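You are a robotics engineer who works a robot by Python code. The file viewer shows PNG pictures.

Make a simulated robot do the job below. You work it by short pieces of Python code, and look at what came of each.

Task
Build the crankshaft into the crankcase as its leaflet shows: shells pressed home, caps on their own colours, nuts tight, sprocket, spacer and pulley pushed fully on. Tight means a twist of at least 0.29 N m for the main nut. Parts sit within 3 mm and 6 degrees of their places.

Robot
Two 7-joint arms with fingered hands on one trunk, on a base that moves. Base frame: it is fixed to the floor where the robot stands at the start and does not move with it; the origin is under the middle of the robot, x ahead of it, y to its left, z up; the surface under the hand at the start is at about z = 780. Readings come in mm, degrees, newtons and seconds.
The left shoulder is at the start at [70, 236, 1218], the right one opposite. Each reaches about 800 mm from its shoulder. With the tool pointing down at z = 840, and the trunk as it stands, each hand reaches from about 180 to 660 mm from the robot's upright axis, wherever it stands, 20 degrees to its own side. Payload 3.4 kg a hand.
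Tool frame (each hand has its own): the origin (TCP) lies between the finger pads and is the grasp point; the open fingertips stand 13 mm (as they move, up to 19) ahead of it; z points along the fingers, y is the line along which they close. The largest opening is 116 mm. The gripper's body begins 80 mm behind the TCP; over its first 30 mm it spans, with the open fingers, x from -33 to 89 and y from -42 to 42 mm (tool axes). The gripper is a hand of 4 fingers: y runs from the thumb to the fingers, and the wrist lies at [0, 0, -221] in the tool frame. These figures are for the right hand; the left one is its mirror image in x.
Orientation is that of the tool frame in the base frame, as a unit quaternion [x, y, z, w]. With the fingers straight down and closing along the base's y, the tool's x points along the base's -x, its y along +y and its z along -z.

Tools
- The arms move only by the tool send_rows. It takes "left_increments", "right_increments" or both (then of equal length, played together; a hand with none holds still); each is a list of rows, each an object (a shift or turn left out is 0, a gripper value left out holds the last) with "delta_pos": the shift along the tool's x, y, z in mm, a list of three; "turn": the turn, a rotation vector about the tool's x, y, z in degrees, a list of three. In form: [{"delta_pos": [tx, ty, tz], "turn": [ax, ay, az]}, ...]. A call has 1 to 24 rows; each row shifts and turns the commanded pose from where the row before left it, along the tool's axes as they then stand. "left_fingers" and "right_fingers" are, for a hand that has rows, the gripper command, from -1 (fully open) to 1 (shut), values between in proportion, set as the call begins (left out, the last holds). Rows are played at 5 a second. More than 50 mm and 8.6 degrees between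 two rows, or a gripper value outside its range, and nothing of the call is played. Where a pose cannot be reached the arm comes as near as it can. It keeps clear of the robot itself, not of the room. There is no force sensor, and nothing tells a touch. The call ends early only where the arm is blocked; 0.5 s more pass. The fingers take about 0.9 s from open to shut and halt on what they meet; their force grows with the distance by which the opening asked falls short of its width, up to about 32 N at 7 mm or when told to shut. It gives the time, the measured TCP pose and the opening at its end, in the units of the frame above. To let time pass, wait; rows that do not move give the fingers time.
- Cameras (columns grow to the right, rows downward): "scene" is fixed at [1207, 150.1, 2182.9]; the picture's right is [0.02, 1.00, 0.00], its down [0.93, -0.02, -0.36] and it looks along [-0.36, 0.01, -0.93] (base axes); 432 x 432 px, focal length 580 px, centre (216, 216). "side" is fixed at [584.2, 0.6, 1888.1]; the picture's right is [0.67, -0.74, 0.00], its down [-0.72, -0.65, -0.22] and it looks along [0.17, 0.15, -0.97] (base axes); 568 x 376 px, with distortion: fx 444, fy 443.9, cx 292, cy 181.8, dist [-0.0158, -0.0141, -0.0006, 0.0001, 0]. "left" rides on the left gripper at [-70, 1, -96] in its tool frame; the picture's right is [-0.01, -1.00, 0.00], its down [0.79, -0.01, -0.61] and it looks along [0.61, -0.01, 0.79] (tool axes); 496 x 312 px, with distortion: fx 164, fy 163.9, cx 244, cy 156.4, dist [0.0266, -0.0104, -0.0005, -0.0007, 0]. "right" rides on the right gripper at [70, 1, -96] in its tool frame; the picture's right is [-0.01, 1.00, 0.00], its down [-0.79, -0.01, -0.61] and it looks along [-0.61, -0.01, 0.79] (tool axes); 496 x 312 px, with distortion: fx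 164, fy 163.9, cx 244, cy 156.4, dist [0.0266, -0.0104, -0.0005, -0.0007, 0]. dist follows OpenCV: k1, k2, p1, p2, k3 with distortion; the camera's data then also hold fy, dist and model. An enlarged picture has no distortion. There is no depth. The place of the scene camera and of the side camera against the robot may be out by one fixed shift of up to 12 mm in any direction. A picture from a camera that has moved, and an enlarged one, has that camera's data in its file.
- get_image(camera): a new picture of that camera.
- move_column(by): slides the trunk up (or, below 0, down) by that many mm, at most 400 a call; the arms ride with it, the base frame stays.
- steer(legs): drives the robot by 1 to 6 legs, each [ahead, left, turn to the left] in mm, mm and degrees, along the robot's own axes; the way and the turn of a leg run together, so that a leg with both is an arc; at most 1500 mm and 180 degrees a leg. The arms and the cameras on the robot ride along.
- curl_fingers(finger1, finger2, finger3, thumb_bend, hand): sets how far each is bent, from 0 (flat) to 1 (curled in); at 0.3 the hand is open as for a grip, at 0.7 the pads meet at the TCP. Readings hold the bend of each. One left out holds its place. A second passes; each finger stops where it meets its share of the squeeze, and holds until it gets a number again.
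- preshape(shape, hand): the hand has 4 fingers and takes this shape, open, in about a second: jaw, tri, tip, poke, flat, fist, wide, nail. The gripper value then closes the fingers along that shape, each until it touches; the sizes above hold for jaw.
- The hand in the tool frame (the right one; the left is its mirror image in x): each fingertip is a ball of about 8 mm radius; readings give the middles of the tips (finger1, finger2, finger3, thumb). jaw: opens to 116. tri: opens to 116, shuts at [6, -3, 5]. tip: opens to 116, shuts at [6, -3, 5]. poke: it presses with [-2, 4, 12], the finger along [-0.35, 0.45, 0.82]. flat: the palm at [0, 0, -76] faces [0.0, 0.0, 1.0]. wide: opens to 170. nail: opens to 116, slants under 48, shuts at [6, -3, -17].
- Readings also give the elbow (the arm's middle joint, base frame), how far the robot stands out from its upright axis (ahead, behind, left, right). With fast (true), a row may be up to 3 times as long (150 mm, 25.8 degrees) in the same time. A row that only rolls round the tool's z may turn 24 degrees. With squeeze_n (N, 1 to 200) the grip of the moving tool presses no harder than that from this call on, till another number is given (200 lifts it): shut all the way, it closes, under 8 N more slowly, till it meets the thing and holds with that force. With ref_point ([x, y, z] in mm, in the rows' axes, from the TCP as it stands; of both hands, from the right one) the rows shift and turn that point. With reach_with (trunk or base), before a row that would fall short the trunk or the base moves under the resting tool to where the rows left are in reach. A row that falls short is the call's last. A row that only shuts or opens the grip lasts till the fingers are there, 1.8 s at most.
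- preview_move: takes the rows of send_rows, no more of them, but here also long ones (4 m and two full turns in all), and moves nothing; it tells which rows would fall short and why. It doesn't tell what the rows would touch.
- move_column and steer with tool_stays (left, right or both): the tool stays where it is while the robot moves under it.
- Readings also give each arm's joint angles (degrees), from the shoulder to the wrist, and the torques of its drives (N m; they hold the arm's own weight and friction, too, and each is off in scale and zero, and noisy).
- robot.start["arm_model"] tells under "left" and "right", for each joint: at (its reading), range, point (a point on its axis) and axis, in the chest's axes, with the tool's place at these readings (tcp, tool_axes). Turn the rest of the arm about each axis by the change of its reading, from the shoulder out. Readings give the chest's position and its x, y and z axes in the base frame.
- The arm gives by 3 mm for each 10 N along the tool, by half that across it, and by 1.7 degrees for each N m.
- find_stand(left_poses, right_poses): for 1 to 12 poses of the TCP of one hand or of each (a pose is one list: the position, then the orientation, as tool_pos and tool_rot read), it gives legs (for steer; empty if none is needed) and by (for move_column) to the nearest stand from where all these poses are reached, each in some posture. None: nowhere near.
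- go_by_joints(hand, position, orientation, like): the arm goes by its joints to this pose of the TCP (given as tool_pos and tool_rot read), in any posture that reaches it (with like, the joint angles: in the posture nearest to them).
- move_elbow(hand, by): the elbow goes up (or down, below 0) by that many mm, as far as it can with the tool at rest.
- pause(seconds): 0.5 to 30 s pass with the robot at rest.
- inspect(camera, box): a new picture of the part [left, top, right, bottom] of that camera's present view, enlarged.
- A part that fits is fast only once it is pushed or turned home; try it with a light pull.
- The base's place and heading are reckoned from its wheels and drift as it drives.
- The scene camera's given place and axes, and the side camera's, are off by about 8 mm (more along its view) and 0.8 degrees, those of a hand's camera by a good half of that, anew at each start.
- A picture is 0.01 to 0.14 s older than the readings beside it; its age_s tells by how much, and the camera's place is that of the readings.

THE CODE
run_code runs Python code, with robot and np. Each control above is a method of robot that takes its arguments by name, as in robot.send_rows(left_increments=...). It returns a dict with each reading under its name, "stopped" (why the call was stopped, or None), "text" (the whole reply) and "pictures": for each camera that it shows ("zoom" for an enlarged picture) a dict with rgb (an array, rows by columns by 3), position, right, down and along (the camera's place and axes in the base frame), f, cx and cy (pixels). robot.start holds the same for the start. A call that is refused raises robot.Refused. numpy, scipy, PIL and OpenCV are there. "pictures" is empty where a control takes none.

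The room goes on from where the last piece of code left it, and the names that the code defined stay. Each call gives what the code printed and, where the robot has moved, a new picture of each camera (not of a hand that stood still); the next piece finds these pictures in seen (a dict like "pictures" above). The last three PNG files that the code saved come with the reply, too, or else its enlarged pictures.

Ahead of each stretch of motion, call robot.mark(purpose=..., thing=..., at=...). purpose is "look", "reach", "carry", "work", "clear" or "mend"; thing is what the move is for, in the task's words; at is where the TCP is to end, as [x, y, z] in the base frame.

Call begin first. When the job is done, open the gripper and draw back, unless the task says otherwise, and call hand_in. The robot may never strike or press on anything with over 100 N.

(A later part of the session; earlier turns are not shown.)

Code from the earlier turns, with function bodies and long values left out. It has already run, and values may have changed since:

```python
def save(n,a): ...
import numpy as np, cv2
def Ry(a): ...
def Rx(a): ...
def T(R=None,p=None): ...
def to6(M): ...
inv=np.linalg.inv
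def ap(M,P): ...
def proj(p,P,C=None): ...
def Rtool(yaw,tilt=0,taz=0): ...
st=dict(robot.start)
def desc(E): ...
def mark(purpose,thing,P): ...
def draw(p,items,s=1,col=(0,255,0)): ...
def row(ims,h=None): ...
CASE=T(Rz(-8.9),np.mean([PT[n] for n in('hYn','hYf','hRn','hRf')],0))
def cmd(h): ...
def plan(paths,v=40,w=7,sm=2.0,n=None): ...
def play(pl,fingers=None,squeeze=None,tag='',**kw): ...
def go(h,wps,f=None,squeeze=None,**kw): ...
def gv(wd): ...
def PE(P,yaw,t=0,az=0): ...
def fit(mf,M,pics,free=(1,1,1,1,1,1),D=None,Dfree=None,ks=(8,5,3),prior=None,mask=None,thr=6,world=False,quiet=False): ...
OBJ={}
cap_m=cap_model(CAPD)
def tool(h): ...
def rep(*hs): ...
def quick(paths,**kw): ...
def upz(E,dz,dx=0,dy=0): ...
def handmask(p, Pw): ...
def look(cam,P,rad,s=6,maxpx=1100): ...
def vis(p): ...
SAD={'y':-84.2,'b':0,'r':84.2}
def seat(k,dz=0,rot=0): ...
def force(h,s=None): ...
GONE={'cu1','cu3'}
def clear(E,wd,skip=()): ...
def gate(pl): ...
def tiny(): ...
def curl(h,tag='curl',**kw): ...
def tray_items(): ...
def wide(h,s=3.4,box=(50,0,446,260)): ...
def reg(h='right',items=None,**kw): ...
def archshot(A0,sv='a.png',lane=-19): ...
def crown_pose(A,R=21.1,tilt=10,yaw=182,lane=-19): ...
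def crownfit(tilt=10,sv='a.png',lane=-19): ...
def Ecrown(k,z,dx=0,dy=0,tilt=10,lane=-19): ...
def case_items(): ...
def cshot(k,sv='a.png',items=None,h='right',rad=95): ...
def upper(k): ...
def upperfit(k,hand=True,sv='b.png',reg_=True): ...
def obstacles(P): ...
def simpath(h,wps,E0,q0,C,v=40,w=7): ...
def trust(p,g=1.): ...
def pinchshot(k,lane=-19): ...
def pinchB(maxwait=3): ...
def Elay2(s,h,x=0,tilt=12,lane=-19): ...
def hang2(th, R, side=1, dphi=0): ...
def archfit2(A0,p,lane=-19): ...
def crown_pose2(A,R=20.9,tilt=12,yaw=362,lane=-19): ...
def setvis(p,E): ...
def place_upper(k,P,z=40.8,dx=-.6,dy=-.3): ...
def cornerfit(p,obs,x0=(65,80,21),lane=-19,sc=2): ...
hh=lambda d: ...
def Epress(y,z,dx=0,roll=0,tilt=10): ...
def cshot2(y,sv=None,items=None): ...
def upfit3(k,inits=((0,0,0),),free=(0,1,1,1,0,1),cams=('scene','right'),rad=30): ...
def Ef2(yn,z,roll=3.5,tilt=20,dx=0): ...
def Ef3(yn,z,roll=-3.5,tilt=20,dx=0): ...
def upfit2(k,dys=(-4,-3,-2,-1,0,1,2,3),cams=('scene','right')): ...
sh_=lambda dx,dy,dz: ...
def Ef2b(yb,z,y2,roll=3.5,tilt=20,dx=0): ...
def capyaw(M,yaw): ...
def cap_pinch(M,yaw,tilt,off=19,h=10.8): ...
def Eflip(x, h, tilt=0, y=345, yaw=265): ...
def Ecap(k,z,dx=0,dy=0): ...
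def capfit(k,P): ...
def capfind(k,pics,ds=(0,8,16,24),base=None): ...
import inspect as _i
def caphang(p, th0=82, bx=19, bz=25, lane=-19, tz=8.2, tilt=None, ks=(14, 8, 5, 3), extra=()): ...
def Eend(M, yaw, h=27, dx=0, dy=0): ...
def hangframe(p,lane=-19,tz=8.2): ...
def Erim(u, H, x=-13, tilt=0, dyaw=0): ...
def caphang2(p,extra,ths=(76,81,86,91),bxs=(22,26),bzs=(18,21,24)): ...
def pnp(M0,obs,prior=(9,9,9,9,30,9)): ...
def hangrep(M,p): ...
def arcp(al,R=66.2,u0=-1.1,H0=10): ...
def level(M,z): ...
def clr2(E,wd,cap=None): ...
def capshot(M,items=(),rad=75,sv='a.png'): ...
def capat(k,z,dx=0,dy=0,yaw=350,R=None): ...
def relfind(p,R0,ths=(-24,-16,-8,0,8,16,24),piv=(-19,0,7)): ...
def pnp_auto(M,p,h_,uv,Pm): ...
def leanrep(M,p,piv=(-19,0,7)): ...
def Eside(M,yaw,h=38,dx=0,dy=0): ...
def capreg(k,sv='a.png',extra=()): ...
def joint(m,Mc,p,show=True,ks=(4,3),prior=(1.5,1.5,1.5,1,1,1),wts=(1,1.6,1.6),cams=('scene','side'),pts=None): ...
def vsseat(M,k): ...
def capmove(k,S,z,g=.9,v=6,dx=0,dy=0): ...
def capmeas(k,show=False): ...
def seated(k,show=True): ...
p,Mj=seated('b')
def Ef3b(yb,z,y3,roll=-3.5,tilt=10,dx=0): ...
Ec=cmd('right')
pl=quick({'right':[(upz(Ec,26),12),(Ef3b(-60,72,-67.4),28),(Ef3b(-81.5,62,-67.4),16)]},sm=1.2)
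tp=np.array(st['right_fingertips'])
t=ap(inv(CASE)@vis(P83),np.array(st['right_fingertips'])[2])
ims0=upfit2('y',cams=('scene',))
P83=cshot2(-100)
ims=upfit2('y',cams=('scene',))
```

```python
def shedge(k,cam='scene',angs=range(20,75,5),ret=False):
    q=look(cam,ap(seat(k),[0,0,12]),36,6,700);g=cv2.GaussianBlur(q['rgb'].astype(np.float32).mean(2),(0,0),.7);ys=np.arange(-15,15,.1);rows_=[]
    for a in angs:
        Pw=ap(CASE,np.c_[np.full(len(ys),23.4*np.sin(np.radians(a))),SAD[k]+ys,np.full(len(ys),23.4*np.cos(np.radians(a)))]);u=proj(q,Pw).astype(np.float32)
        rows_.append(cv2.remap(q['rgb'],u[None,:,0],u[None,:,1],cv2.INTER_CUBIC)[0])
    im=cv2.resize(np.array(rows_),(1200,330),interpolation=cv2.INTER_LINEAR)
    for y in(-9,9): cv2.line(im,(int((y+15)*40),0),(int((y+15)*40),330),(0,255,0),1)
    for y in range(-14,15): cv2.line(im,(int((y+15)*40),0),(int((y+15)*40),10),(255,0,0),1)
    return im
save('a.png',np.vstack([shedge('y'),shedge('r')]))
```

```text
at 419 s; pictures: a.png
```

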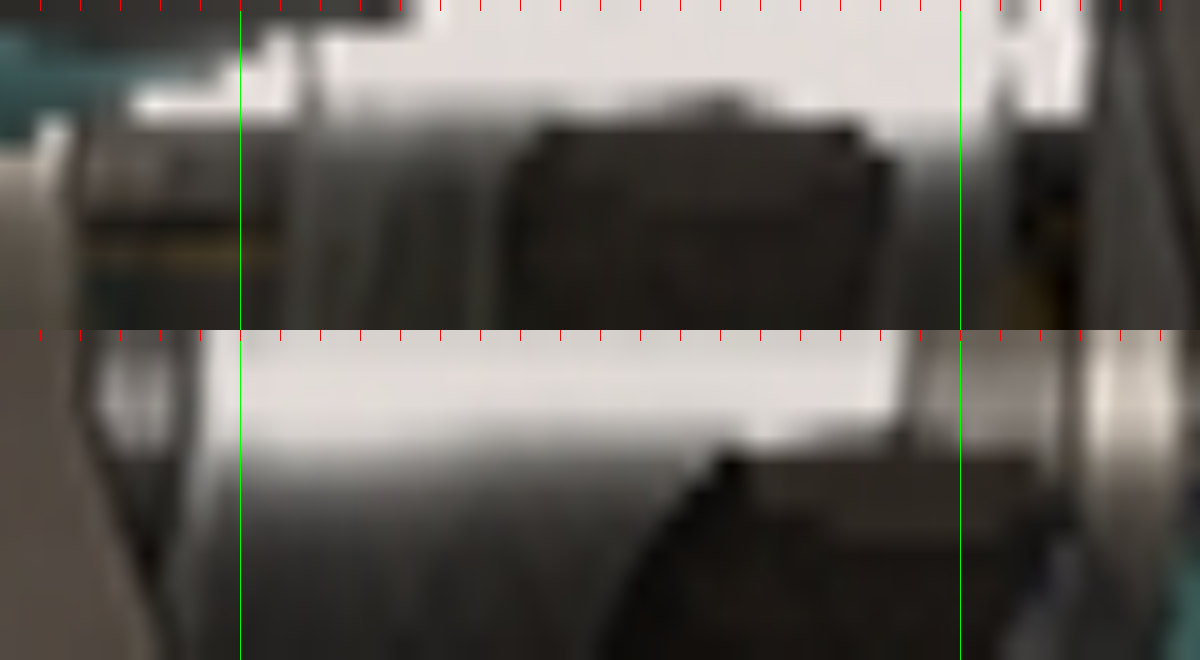

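```python
E=cmd('right')
go('right',[(sh_(0,0,3),3),(sh_(-.5,2.2,3),2),(sh_(-.5,2.2,-2.6),2)],sm=.3);print(force('right').round(1),st['right_fingertips'][2],st['right_bend'])
P83=cshot2(-100);a0=shedge('y')
curl('right',finger3=round(st['right_bend'][2]+.03,3));print(force('right').round(1),st['right_fingertips'][2],st['right_bend'])
P83=cshot2(-100);save('a.png',np.vstack([a0,shedge('y')]));save('b.png',look('scene',ap(seat('y'),[0,0,12]),36,6,700)['rgb'].repeat(3,0).repeat(3,1))
```

```text
[-0.3  1.3  4.4  0.2 -0.1 -0.1] [-19.1, -65.3, 4.7] [0.61, 0.61, 0.3, 0.61]
shot [-1.17  0.24  0.18 -0.2   0.03  0.03] 206 0.28 pegs [] []
tips [[36.4, -166.2, 39.6], [-1.1, -167.0, 33.0], [-1.0, -80.8, 28.0], [36.4, -124.3, 38.1]] lag [-0.9  -0.35 -1.23  0.1   0.01  0.19]
[-0.6 -0.5 -2.  -0.   0.2  0. ] [-18.7, -65.8, -1.4] [0.61, 0.61, 0.3, 0.61]
shot [-1.23 -0.4  -1.02 -0.06  0.04 -0.03] 205 0.28 pegs [] []
tips [[37.1, -166.6, 37.5], [-0.4, -167.4, 30.9], [-1.0, -80.4, 31.1], [37.0, -124.7, 35.6]] lag [-0.67 -0.09  1.15 -0.45  0.11  0.07]
at 422 s; pictures: scene, right, side, a.png, b.png
```

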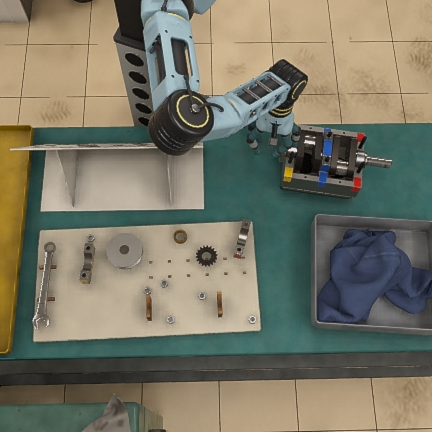

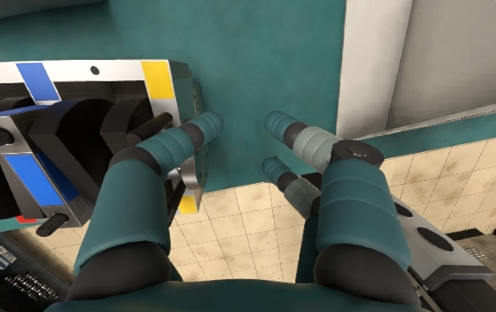

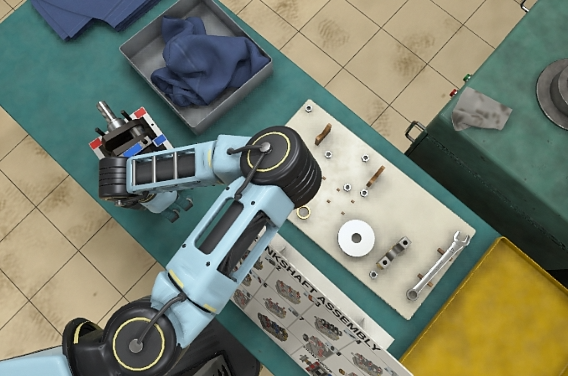

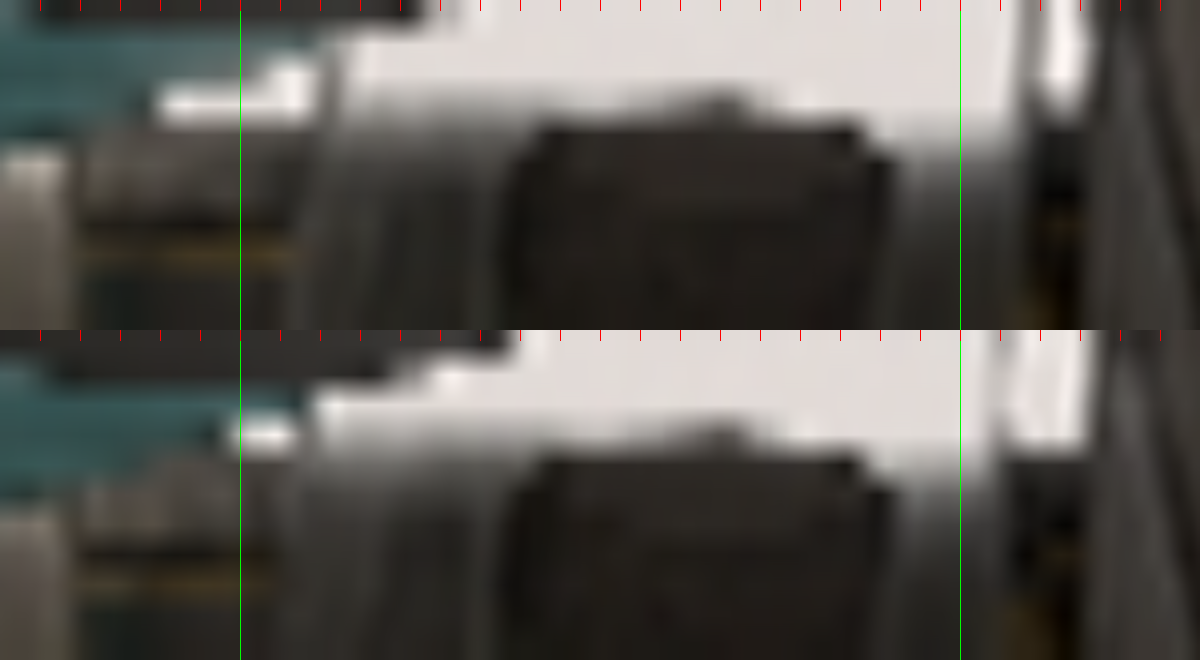

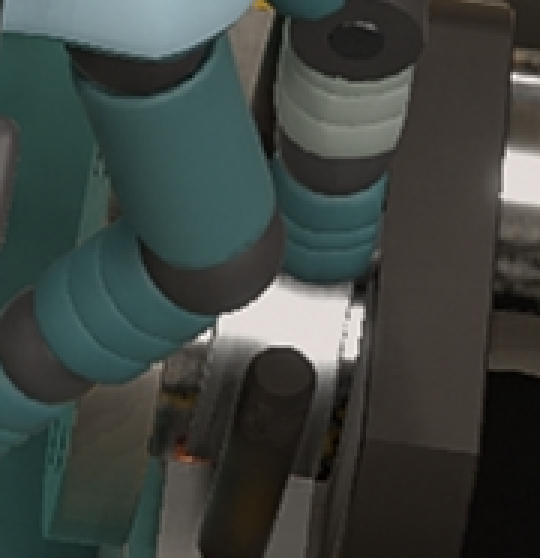

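```python
E=cmd('right')
go('right',[(sh_(0,-.3,-2.6),2),(sh_(0,-3.3,-2.8),1.2)],sm=.3);print(force('right').round(1),st['right_fingertips'][2],st['right_bend'])
P83=cshot2(-100);save('a.png',shedge('y'))
```

```text
[ 0.7  1.7  2.5 -0.1 -0.1 -0.1] [-19.0, -59.5, -1.0] [0.61, 0.61, 0.34, 0.61]
shot [-0.75 -0.02  0.02 -0.16 -0.04 -0.01] 204 0.31 pegs [] []
tips [[37.0, -169.6, 36.2], [-0.5, -170.4, 29.6], [-1.3, -89.7, 30.4], [37.0, -127.7, 34.6]] lag [-0.43 -0.27 -0.52 -0.06 -0.    0.18]
at 424 s; pictures: scene, right, side, a.png
```

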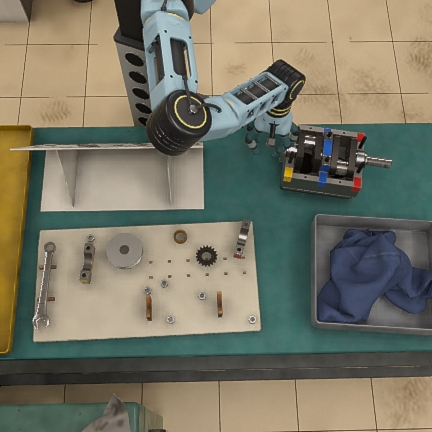

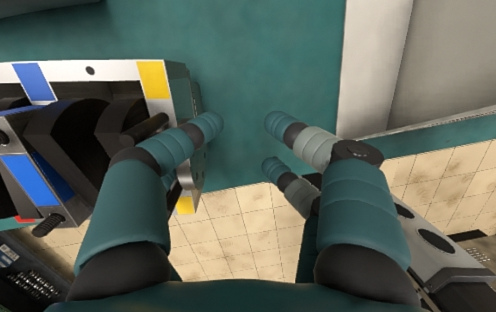

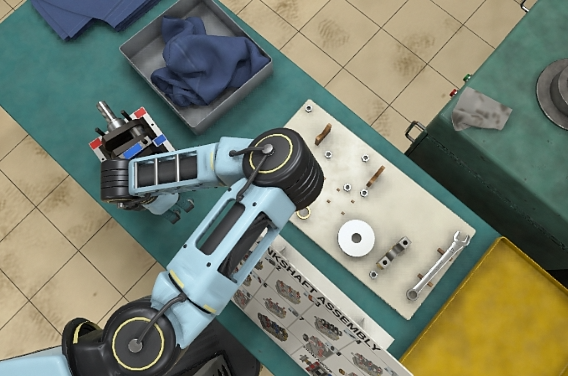

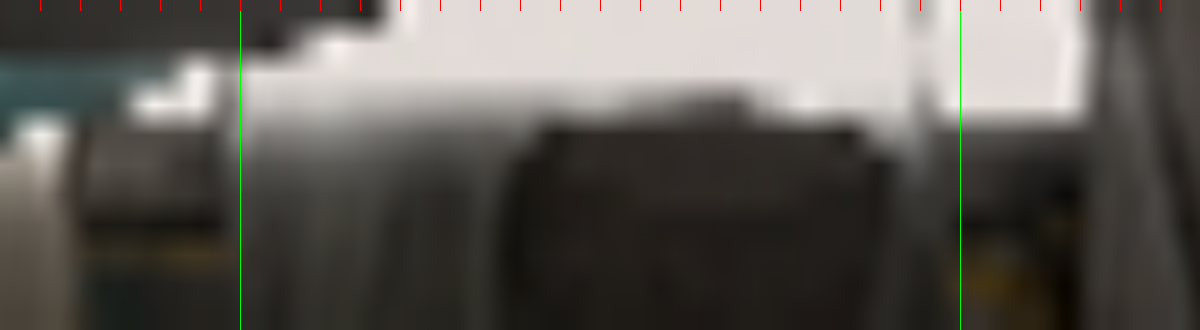

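```python
trust(P83,.7);E0=cmd('right')
G=cap_pinch(OBJ['rcap'],253,10,off=25,h=13);print(desc(G),clear(G,32,skip=('rcap',)))
pl=quick({'right':[(upz(E0,22),9),(upz(E0,50,10,-10),20),(PE([680,260,930],255,8,-15),35),(upz(G,55),25),(upz(G,34),14)]},sm=1.5);assert gate(pl)
mark('clear','grey shell',upz(E0,50)[:3,3]);play({'right':pl['right'][:4]},tag='up')
mark('reach','red cap',G[:3,3]);play({'right':pl['right'][4:]},{'right':gv(32)},squeeze=200);rep('right');print(st['right_fingertips'])
P84=reg(ks=(18,10,6,4,3));M=capfit('rcap',P84);print(to6(inv(upz(G,34))@vis(P84)))
ims=upfit2('y',cams=('scene','side'))
save('a.png',row(ims+[draw(P84,tray_items())],520))
```

```text
[772.07 242.55 811.22] yaw 253.2 tilt 10.0 az -17 {'tray': 2.7, 'spr': 14.9, 'rest196': 75.3}
right 16 rows; min leaf 120 max err 0.0 end [  92   85 -135   95 -108   49   16] [ 672.   39. 1270.] margin [ 69  51  12   8  50  32 116]
right [773.6  241.1  844.26] yaw 253.1 tilt 10.0 az -18 w 32.9 q [  84   85 -127   95 -108   50   16] elbow [ 671.   37. 1268.] leaf 141 lag [ 1.69  0.94  1.27 -0.19 -0.03  0.02] t 428.0 cz 1291.2
[[19.2, 24.1, 5.3], [-18.9, 24.6, 3.6], [-19.1, -24.2, 5.2], [19.6, -24.7, 4.2]]
shot [ 0.37  0.68  0.3  -0.05 -0.03  0.03] 87 0.33 pegs ['g1', 'h2', 'g2', 'h3', 'h4', 'h5', 'g5'] [ 1.  -0.1 -4.2  2.1 -2.1 -0.1 -0.3 -0.2 -0.8 -1.2  0.8 -2.1  2.9 -0.3]
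[773.8  240.33 844.03] yaw 253.1 tilt 9.9 az -18 | read [773.6  241.1  844.26] yaw 253.1 tilt 10.0 az -18 | cmd [772.07 242.55 845.22] yaw 253.2 tilt 10.0 az -17
cap change [ 0.06  0.07  0.   -0.    0.   -0.15]
[ 2.06  1.62  1.57 -0.24 -0.06  0.05]
y y 1.2 [176 246 264 206 204 223 308 343 311 426 600 568 365 284 253 234 227]
at 428 s; pictures: scene, right, side, a.png
```

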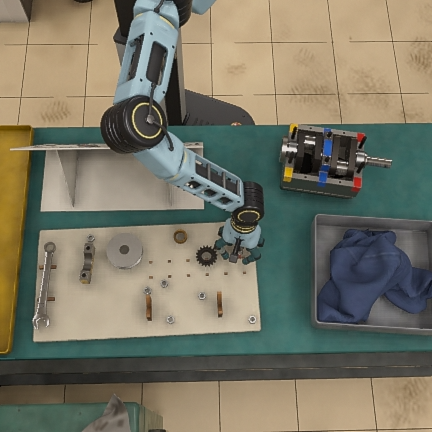

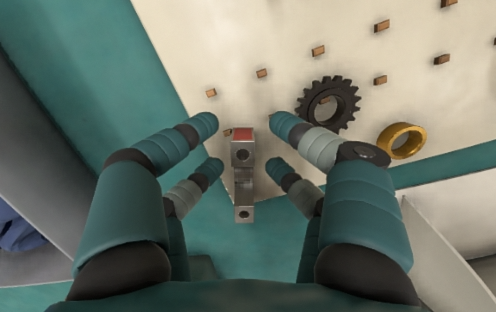

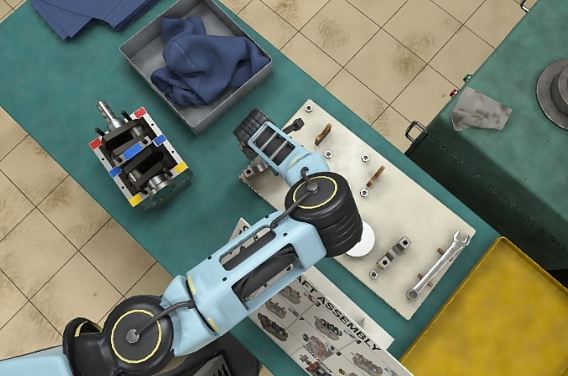

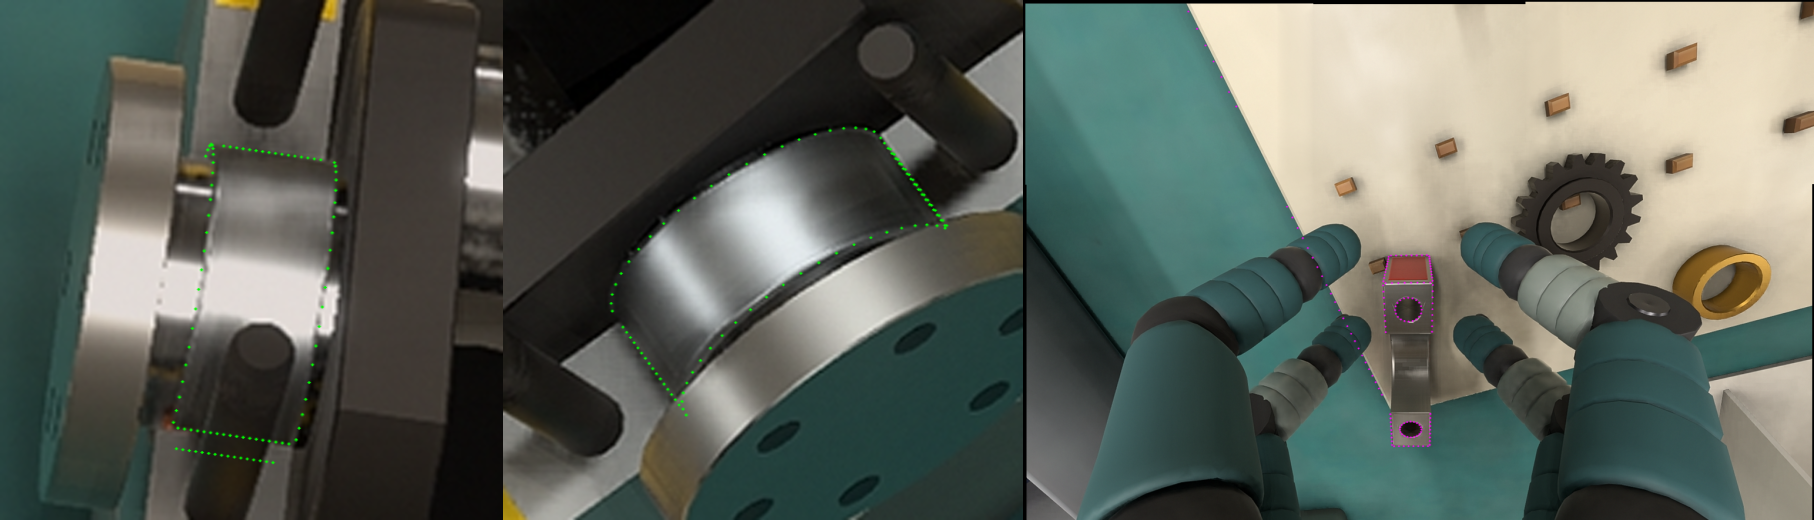

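```python
trust(P84,.6);OBJ['rcap']=M;G=cap_pinch(M,253,10,off=25,h=13.2)
pl=plan({'right':[(upz(G,10),10),(G,5)]},sm=.8);assert gate(pl);play(pl);rep('right')
P85=reg();print('ball',ap(inv(M)@vis(P85),[-19,0,5]),force('right').round(1))
b=ap(inv(M)@vis(P85),[-19,0,5]);assert abs(b[1])<2.5 and 20<b[2]<26
curl('right',finger2=.7,finger3=.7);print(st['right_fingertips'])
E0=cmd('right');mark('carry','red cap',Eflip(0,20)[:3,3])
go('right',[(upz(E0,20),8)],sm=1);print(st['right_fingertips'],force('right').round(1))
p1=look('right',ap(tool('right'),[-25,0,10]),70);p2=look('scene',ap(tool('right'),[-25,0,10]),80);save('a.png',row([p1['rgb'],p2['rgb']],600))
```

```text
right [774.14 242.41 809.93] yaw 253.2 tilt 10.1 az -18 w 32.9 q [  72   80 -120   89 -108   44   18] elbow [ 674.   60. 1257.] leaf 131 lag [ 1.67 -0.42  1.81 -0.23  0.06  0.12] t 429.9 cz 1291.7
shot [-0.73  0.17  0.17  0.02 -0.21  0.09] 86 0.4 pegs ['h2', 'g2', 'h3', 'h4', 'h5', 'g5'] [-0.9  0.7  0.2 -0.2  2.4 -1.8 -0.4 -2.3  1.4 -3.5  3.5 -1.1]
[773.43 242.44 809.64] yaw 253.1 tilt 9.9 az -18 | read [774.14 242.41 809.93] yaw 253.2 tilt 10.1 az -18 | cmd [772.14 242.57 811.42] yaw 253.3 tilt 10.0 az -17
ball [26.27 -0.33 24.03] [-0.3  0.5 -0.   0.2  0.3  0.1]
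[[19.2, 24.1, 5.3], [-19.1, 15.8, 7.8], [-19.6, -15.9, 7.5], [19.6, -24.7, 4.2]]
[[19.2, 24.1, 5.3], [-19.1, 15.8, 7.8], [-19.0, -14.8, 7.9], [19.6, -24.7, 4.2]] [ 0.2  1.3 -3.8  0.2 -0.1 -0. ]
at 432 s; pictures: scene, right, side, a.png
```

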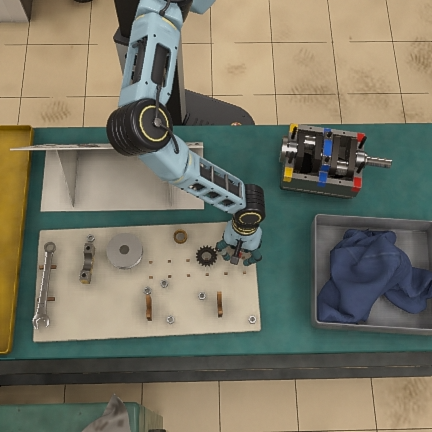

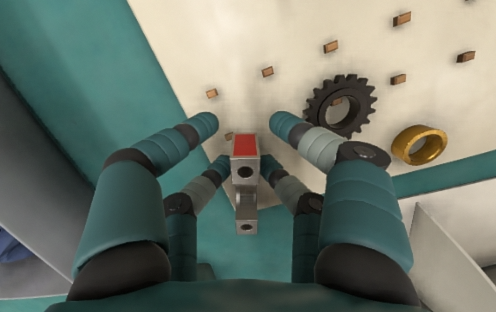

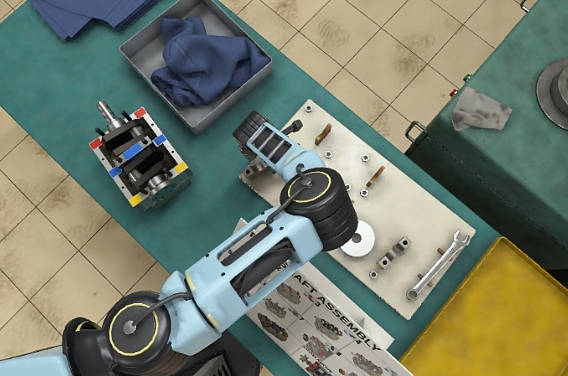

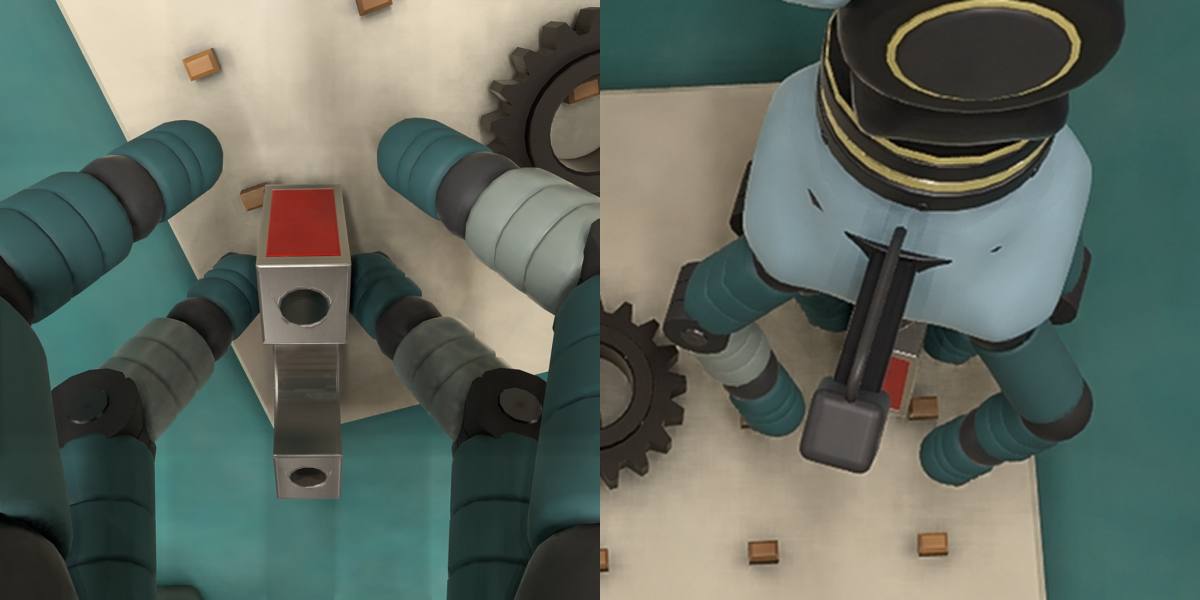

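```python
GONE.add('rcap')
def Efl(u,H,tilt=0,yaw=265): return PE([845,346,779.5+H],yaw)@T(None,[u,0,0])@T(Ry(tilt))@T(None,[19,0,-8])
E0b=E0
pl=quick({'right':[(upz(E0b,80),12),(upz(E0b,104),12),(Efl(-25,118,5),20),(Efl(0,90),12)]},sm=1.6);assert gate(pl);play(pl);rep('right');print(st['right_fingertips'])
def hangshot(sv='a.png'):
    P=reg('right');ball=ap(vis(P),[-19,0,8]);p1=look('right',ball+[0,0,-25],70);p1['shot']=P['shot'];p2=look('scene',ball+[0,0,-30],90);p3=look('side',ball+[0,0,-30],90)
    print('ball',ap(inv(PE([845,346,779.5],265)),ball)*[1,1,-1]);return P,p1,p2,p3
P86,p1,p2,p3=hangshot()
save('a.png',row([p1['rgb'],p2['rgb']],800))
```

```text
right 19 rows; min leaf 137 max err 0.0 end [  72   59 -106   44  -73   62  -35] [ 668.  154. 1234.] margin [ 87  53  28  40  55  52 137]
right [863.9  343.36 876.6 ] yaw 265.0 tilt 0.1 az 28 w 32.6 q [  72   61 -106   45  -73   62  -35] elbow [ 669.  151. 1236.] leaf 195 lag [0.06 0.98 0.9  0.04 0.07 0.02] t 436.7 cz 1293.0
[[19.2, 24.1, 5.3], [-19.1, 15.8, 7.8], [-19.0, -14.8, 7.9], [19.6, -24.7, 4.2]]
shot [ 0.52  1.28  0.68 -0.01 -0.22  0.18] 83 0.59 pegs ['h2', 'g2', 'h3', 'h4'] [-0.6  0.3 -0.1  0.4  0.4 -0.  -1.7  0.2]
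[864.31 342.05 875.91] yaw 264.8 tilt 0.2 az 162 | read [863.9  343.36 876.6 ] yaw 265.0 tilt 0.1 az 28 | cmd [863.93 344.34 877.5 ] yaw 265.0 tilt 0.0 az -104
ball [ 0.56  2.18 88.47]
at 437 s; pictures: scene, right, side, a.png
```

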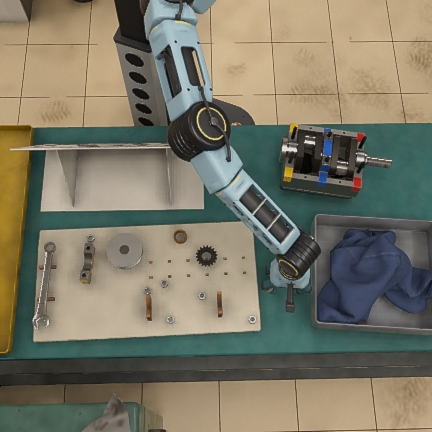

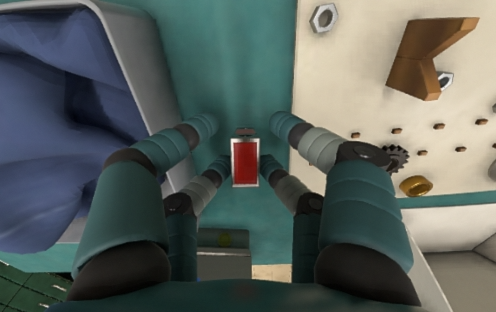

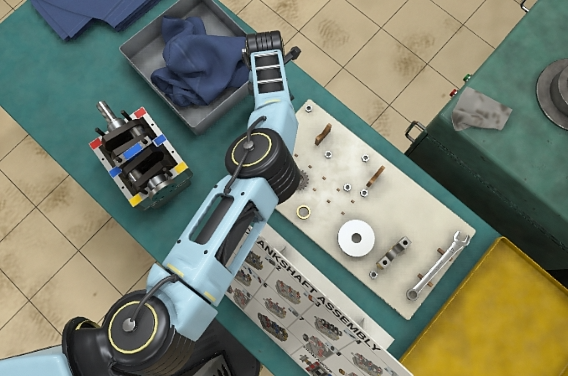

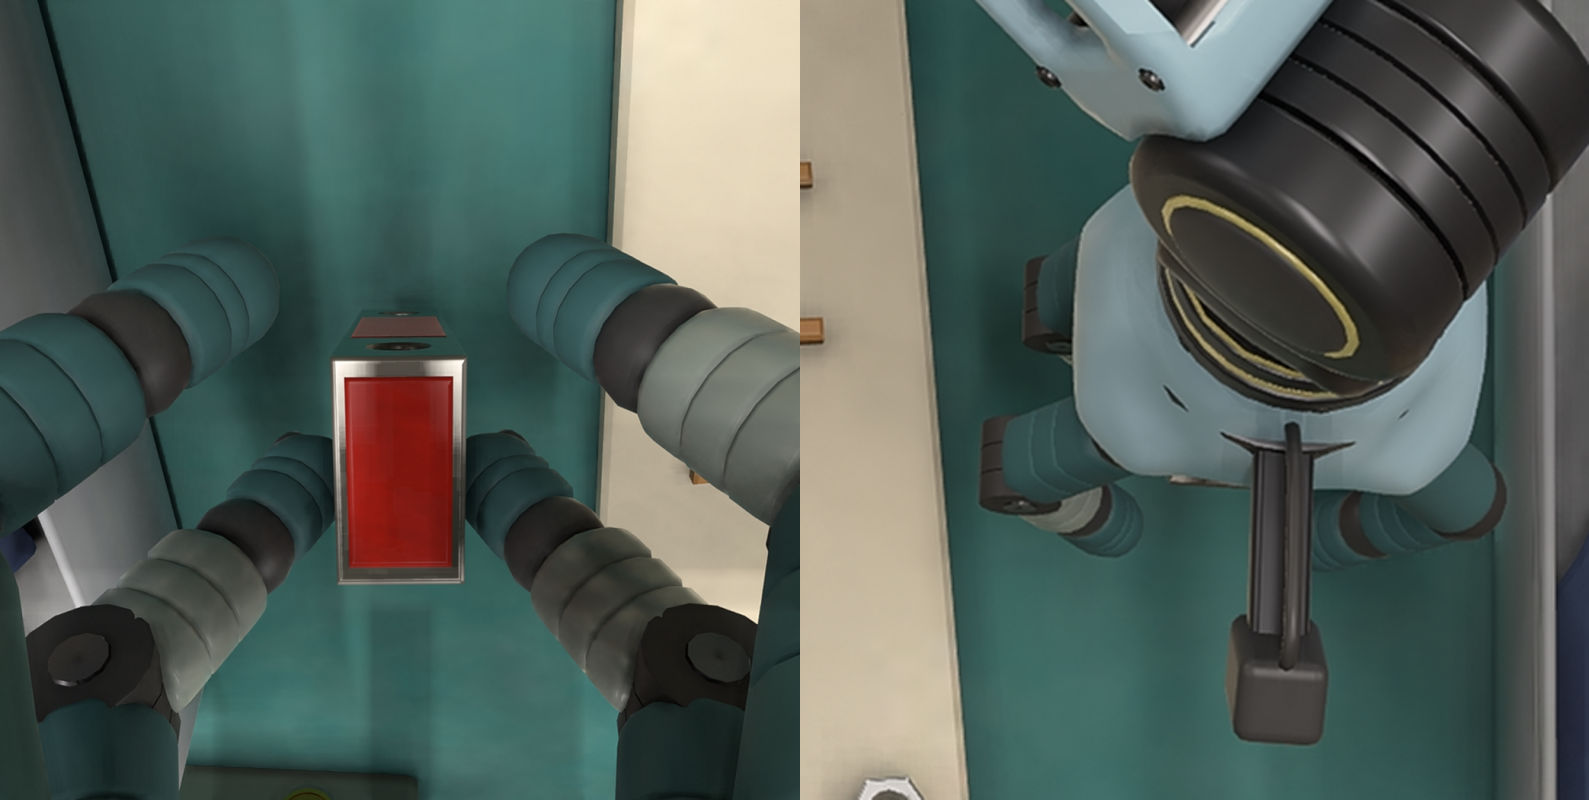

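```python
FL=PE([845,346,779.5],265)@T(Rx(180))
def hangrep(M,p):
    Hf=hangframe(p,tz=8);Rr=Hf[:3,:3].T@M[:3,:3];th=np.degrees(np.arctan2(Rr[0,2],Rr[2,2]))%360;b=ap(inv(M),Hf[:3,3]);print('angle %.1f'%th,'ball in cap',b.round(1),'feet',ap(inv(FL)@M,[[-46,0,0],[-46,0,36]]).round(1).tolist());return th,b
M_=hangframe(p1)@T(Ry(70))@T(None,[-30,0,-22])
Mh=pnp(M_,[(p1,800,[[-46,-10,36],[-46,10,36],[46,-10,36],[46,10,36],[46,-10,0],[46,10,0]],[(362,311),(437,311),(332,359),(467,359),(339,583),(464,583)])]);hangrep(Mh,p1)
Mh=fit(cap_m,Mh,[p1],ks=(5,3),prior=[1,1,1,1,1,1],mask=handmask);th,b=hangrep(Mh,p1)
save('a.png',row([draw(p,[(cap_m,Mh)]) for p in(p1,p2)],600))
```

```text
res 0.9
angle 66.8 ball in cap [30.9 -0.6 11.8] feet [[-40.6, -2.4, 22.5], [-7.6, -2.5, 8.3]]
  fit [-0.   -0.06  0.16  0.1   0.36  0.03] sd [1.   1.   0.14 0.4  0.12 0.99] n [11] med [0.14]
angle 67.1 ball in cap [30.8 -0.6 11.9] feet [[-40.2, -2.3, 22.3], [-7.1, -2.3, 8.3]]
at 437 s; pictures: a.png
```

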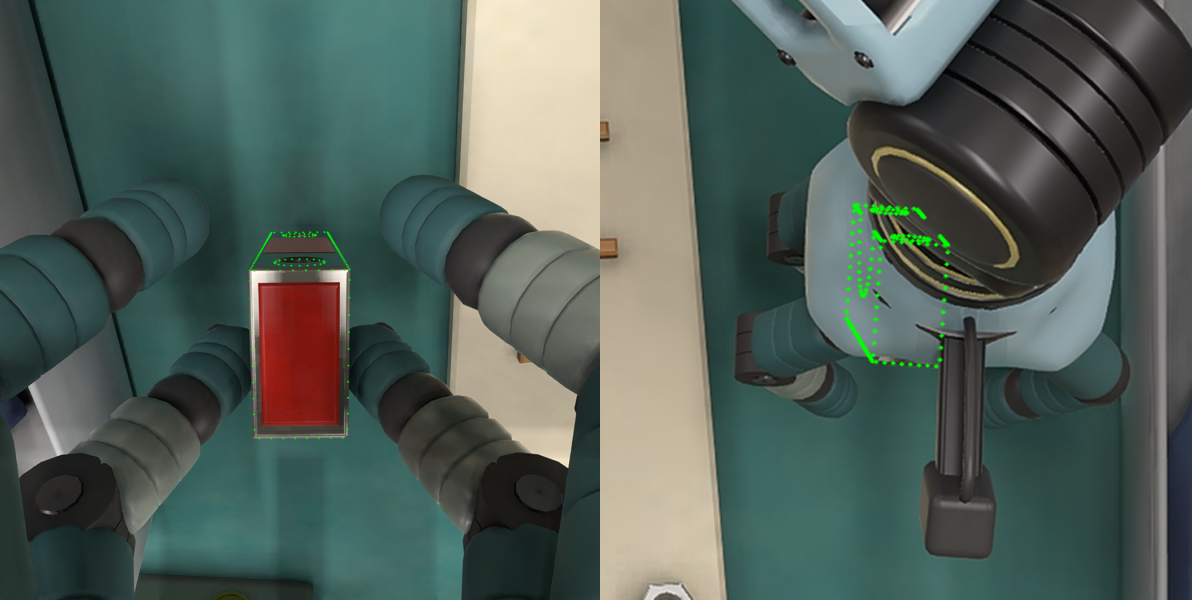

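```python
def flip_path(th,b,u0,d=1.6):
    L=46+b[0];R1=np.hypot(L,36-b[1]);R2=np.hypot(L,b[1]);uf=u0-(L*np.sin(np.radians(90-th))-(36-b[1])*np.cos(np.radians(90-th)))
    a0=np.degrees(np.arcsin((u0-uf)/R1));a1=-np.degrees(np.arctan2(36-b[1],L));P=[(uf+(R1-d)*np.sin(np.radians(a)),(R1-d)*np.cos(np.radians(a))) for a in np.linspace(a0,a1,4)]
    up=uf-36;a2=np.degrees(np.arctan2(b[1],L));P+=[(up+(R2-d)*np.sin(np.radians(a)),(R2-d)*np.cos(np.radians(a))) for a in np.linspace(a2,-28,5)]
    return P,up
trust(P86,.7)
P,up=flip_path(th,b[[0,2]],.6);print(np.round(P,1),up)
pl=quick({'right':[Efl(*x) for x in P]},v=8,sm=1);assert gate(pl);play(pl);rep('right');print(st['right_fingertips'],force('right').round(1))
P87,p1,p2,p3=hangshot()
M_=hangframe(p1)@T(Ry(127))@T(None,[-b[0],0,-b[2]]);save('a.png',row([draw(p1,[(cap_m,M_)]),draw(p2,[(cap_m,M_)])],800))
```

```text
[[  0.4  78.6]
 [-10.   78.9]
 [-20.5  77.8]
 [-30.7  75.3]
 [-31.4  75.2]
 [-43.6  76.1]
 [-55.7  75.1]
 [-67.6  72.1]
 [-78.8  67.2]] -43.02786943281424
right 13 rows; min leaf 184 max err 0.0 end [  74   66 -110   69  -83   55  -15] [ 675.  124. 1246.] margin [ 96  81  37  39  81  53 136]
right [785.81 354.33 858.79] yaw 265.0 tilt 0.1 az 99 w 32.6 q [  74   67 -109   69  -83   56  -15] elbow [ 670.  121. 1247.] leaf 183 lag [ 0.07 -3.14 -4.08  0.06 -0.02  0.04] t 439.8 cz 1292.8
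[[19.2, 24.1, 5.3], [-19.1, 15.8, 7.8], [-19.0, -14.8, 7.9], [19.6, -24.7, 4.2]] [ 0.8 -1.8  7.7 -0.2 -0.   0. ]
shot [-1.43  2.39  2.6   0.01 -0.02 -0.  ] 16 0.14 pegs ['h4', 'g4', 'h5', 'g5'] [-0.1 -6.9 -0.1  0.1 -5.1 -6.2 -5.   0.2]
[784.17 352.08 856.18] yaw 265.0 tilt 0.1 az 108 | read [785.81 354.33 858.79] yaw 265.0 tilt 0.1 az 99 | cmd [785.46 351.21 854.71] yaw 265.0 tilt 0.0 az -104
ball [-80.13  -0.78  68.69]
at 440 s; pictures: scene, right, side, a.png
```

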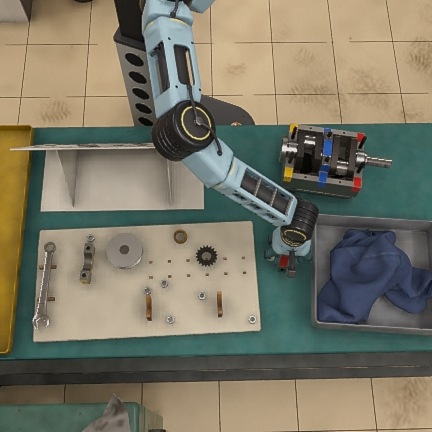

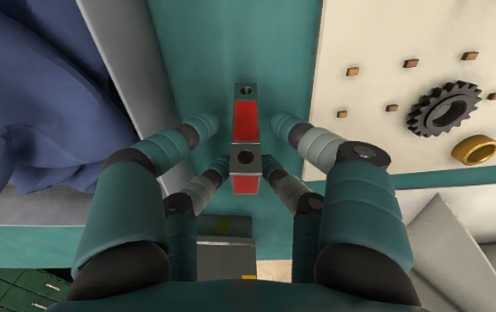

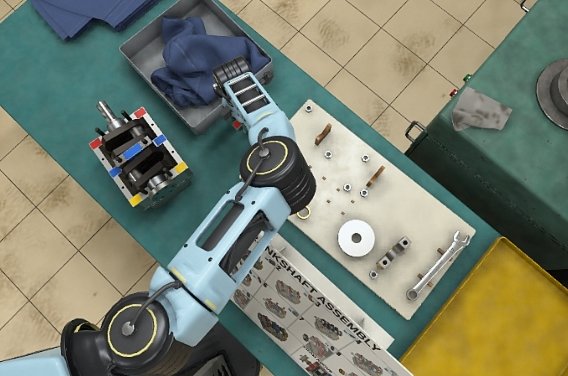

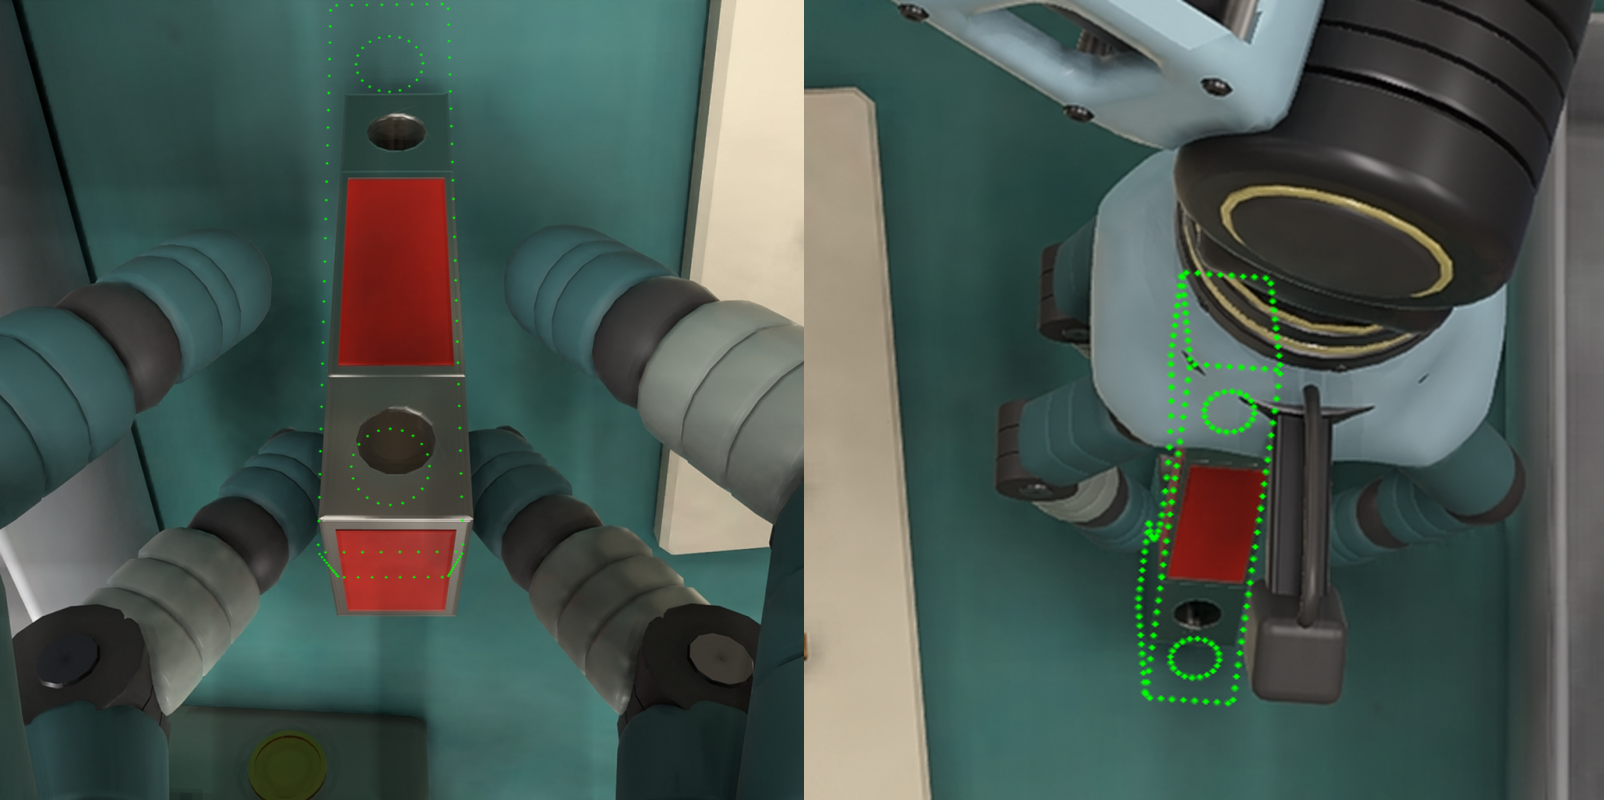

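```python
Mh=pnp(M_,[(p1,800,[[-46,-10,36],[-46,10,36],[46,-10,36],[46,10,36],[46,-10,0],[46,10,0]],[(345,95),(447,94),(320,519),(472,518),(337,616),(456,615)])]);hangrep(Mh,p1)
Mh=fit(cap_m,Mh,[p1],ks=(5,3),prior=[1,1,1,1,1,1],mask=handmask);th,b=hangrep(Mh,p1)
save('a.png',row([draw(p,[(cap_m,Mh)]) for p in(p1,p2)],600))
```

```text
res 1.4
angle 109.8 ball in cap [26.  -0.7 10.5] feet [[-65.6, -0.1, -2.6], [-31.8, -0.2, 9.6]]
  fit [-0.55  0.01 -0.68  0.07  0.08  0.01] sd [0.51 0.48 0.41 0.69 0.29 0.34] n [32] med [0.38]
angle 109.9 ball in cap [26.5 -0.7 11.3] feet [[-66.0, -0.1, -3.3], [-32.2, -0.2, 8.9]]
at 440 s; pictures: a.png
```

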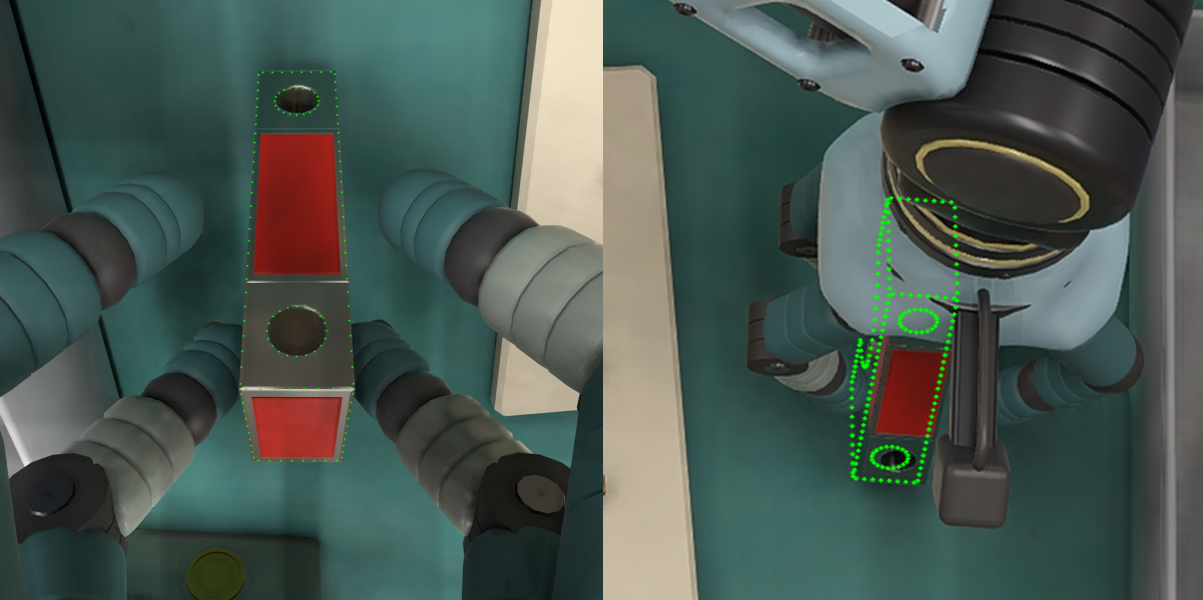

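```python
ball=ap(inv(FL)@tool('right'),[-19,0,8]);print(ball)
uf=ball[0]+14.2;R2=73.0
P=[(uf-(R2-d)*np.sin(np.radians(a)),(R2-d)*np.cos(np.radians(a))) for a,d in((14,1.6),(25,1.2),(37,1),(49,.8),(61,.5),(71,.3),(79.5,0))];print(np.round(P,1))
pl=quick({'right':[Efl(*x) for x in P]},v=9,sm=1.1);assert gate(pl);play(pl);rep('right');print(st['right_fingertips'],force('right').round(1))
p=look('right',ap(tool('right'),[8,0,0]),75);M_=hangframe(p,tz=8)@T(Ry(179))@T(None,[-26.5,0,-12]);save('a.png',draw(p,[(cap_m,M_)]))
```

```text
[-78.69   3.16  71.29]
[[ -81.8   69.3]
 [ -94.8   65.1]
 [-107.8   57.5]
 [-119.    47.4]
 [-127.9   35.1]
 [-133.2   23.7]
 [-136.3   13.3]]
right 11 rows; min leaf 148 max err 0.0 end [  68   62 -112   73  -88   48   -4] [ 666.  138. 1226.] margin [ 96  80  35  68  75  59 158]
right [729.7  358.75 801.26] yaw 264.9 tilt 0.1 az -4 w 32.6 q [  72   62 -116   75  -87   47   -3] elbow [ 668.  141. 1232.] leaf 153 lag [ 1.3  -2.65 -0.45  0.    0.14  0.1 ] t 442.8 cz 1289.9
[[19.2, 24.1, 5.3], [-19.1, 15.8, 7.8], [-19.0, -14.8, 7.9], [19.6, -24.7, 4.2]] [-0.6  0.1 -1.9  0.  -0.1 -0. ]
at 443 s; pictures: scene, right, side, a.png
```

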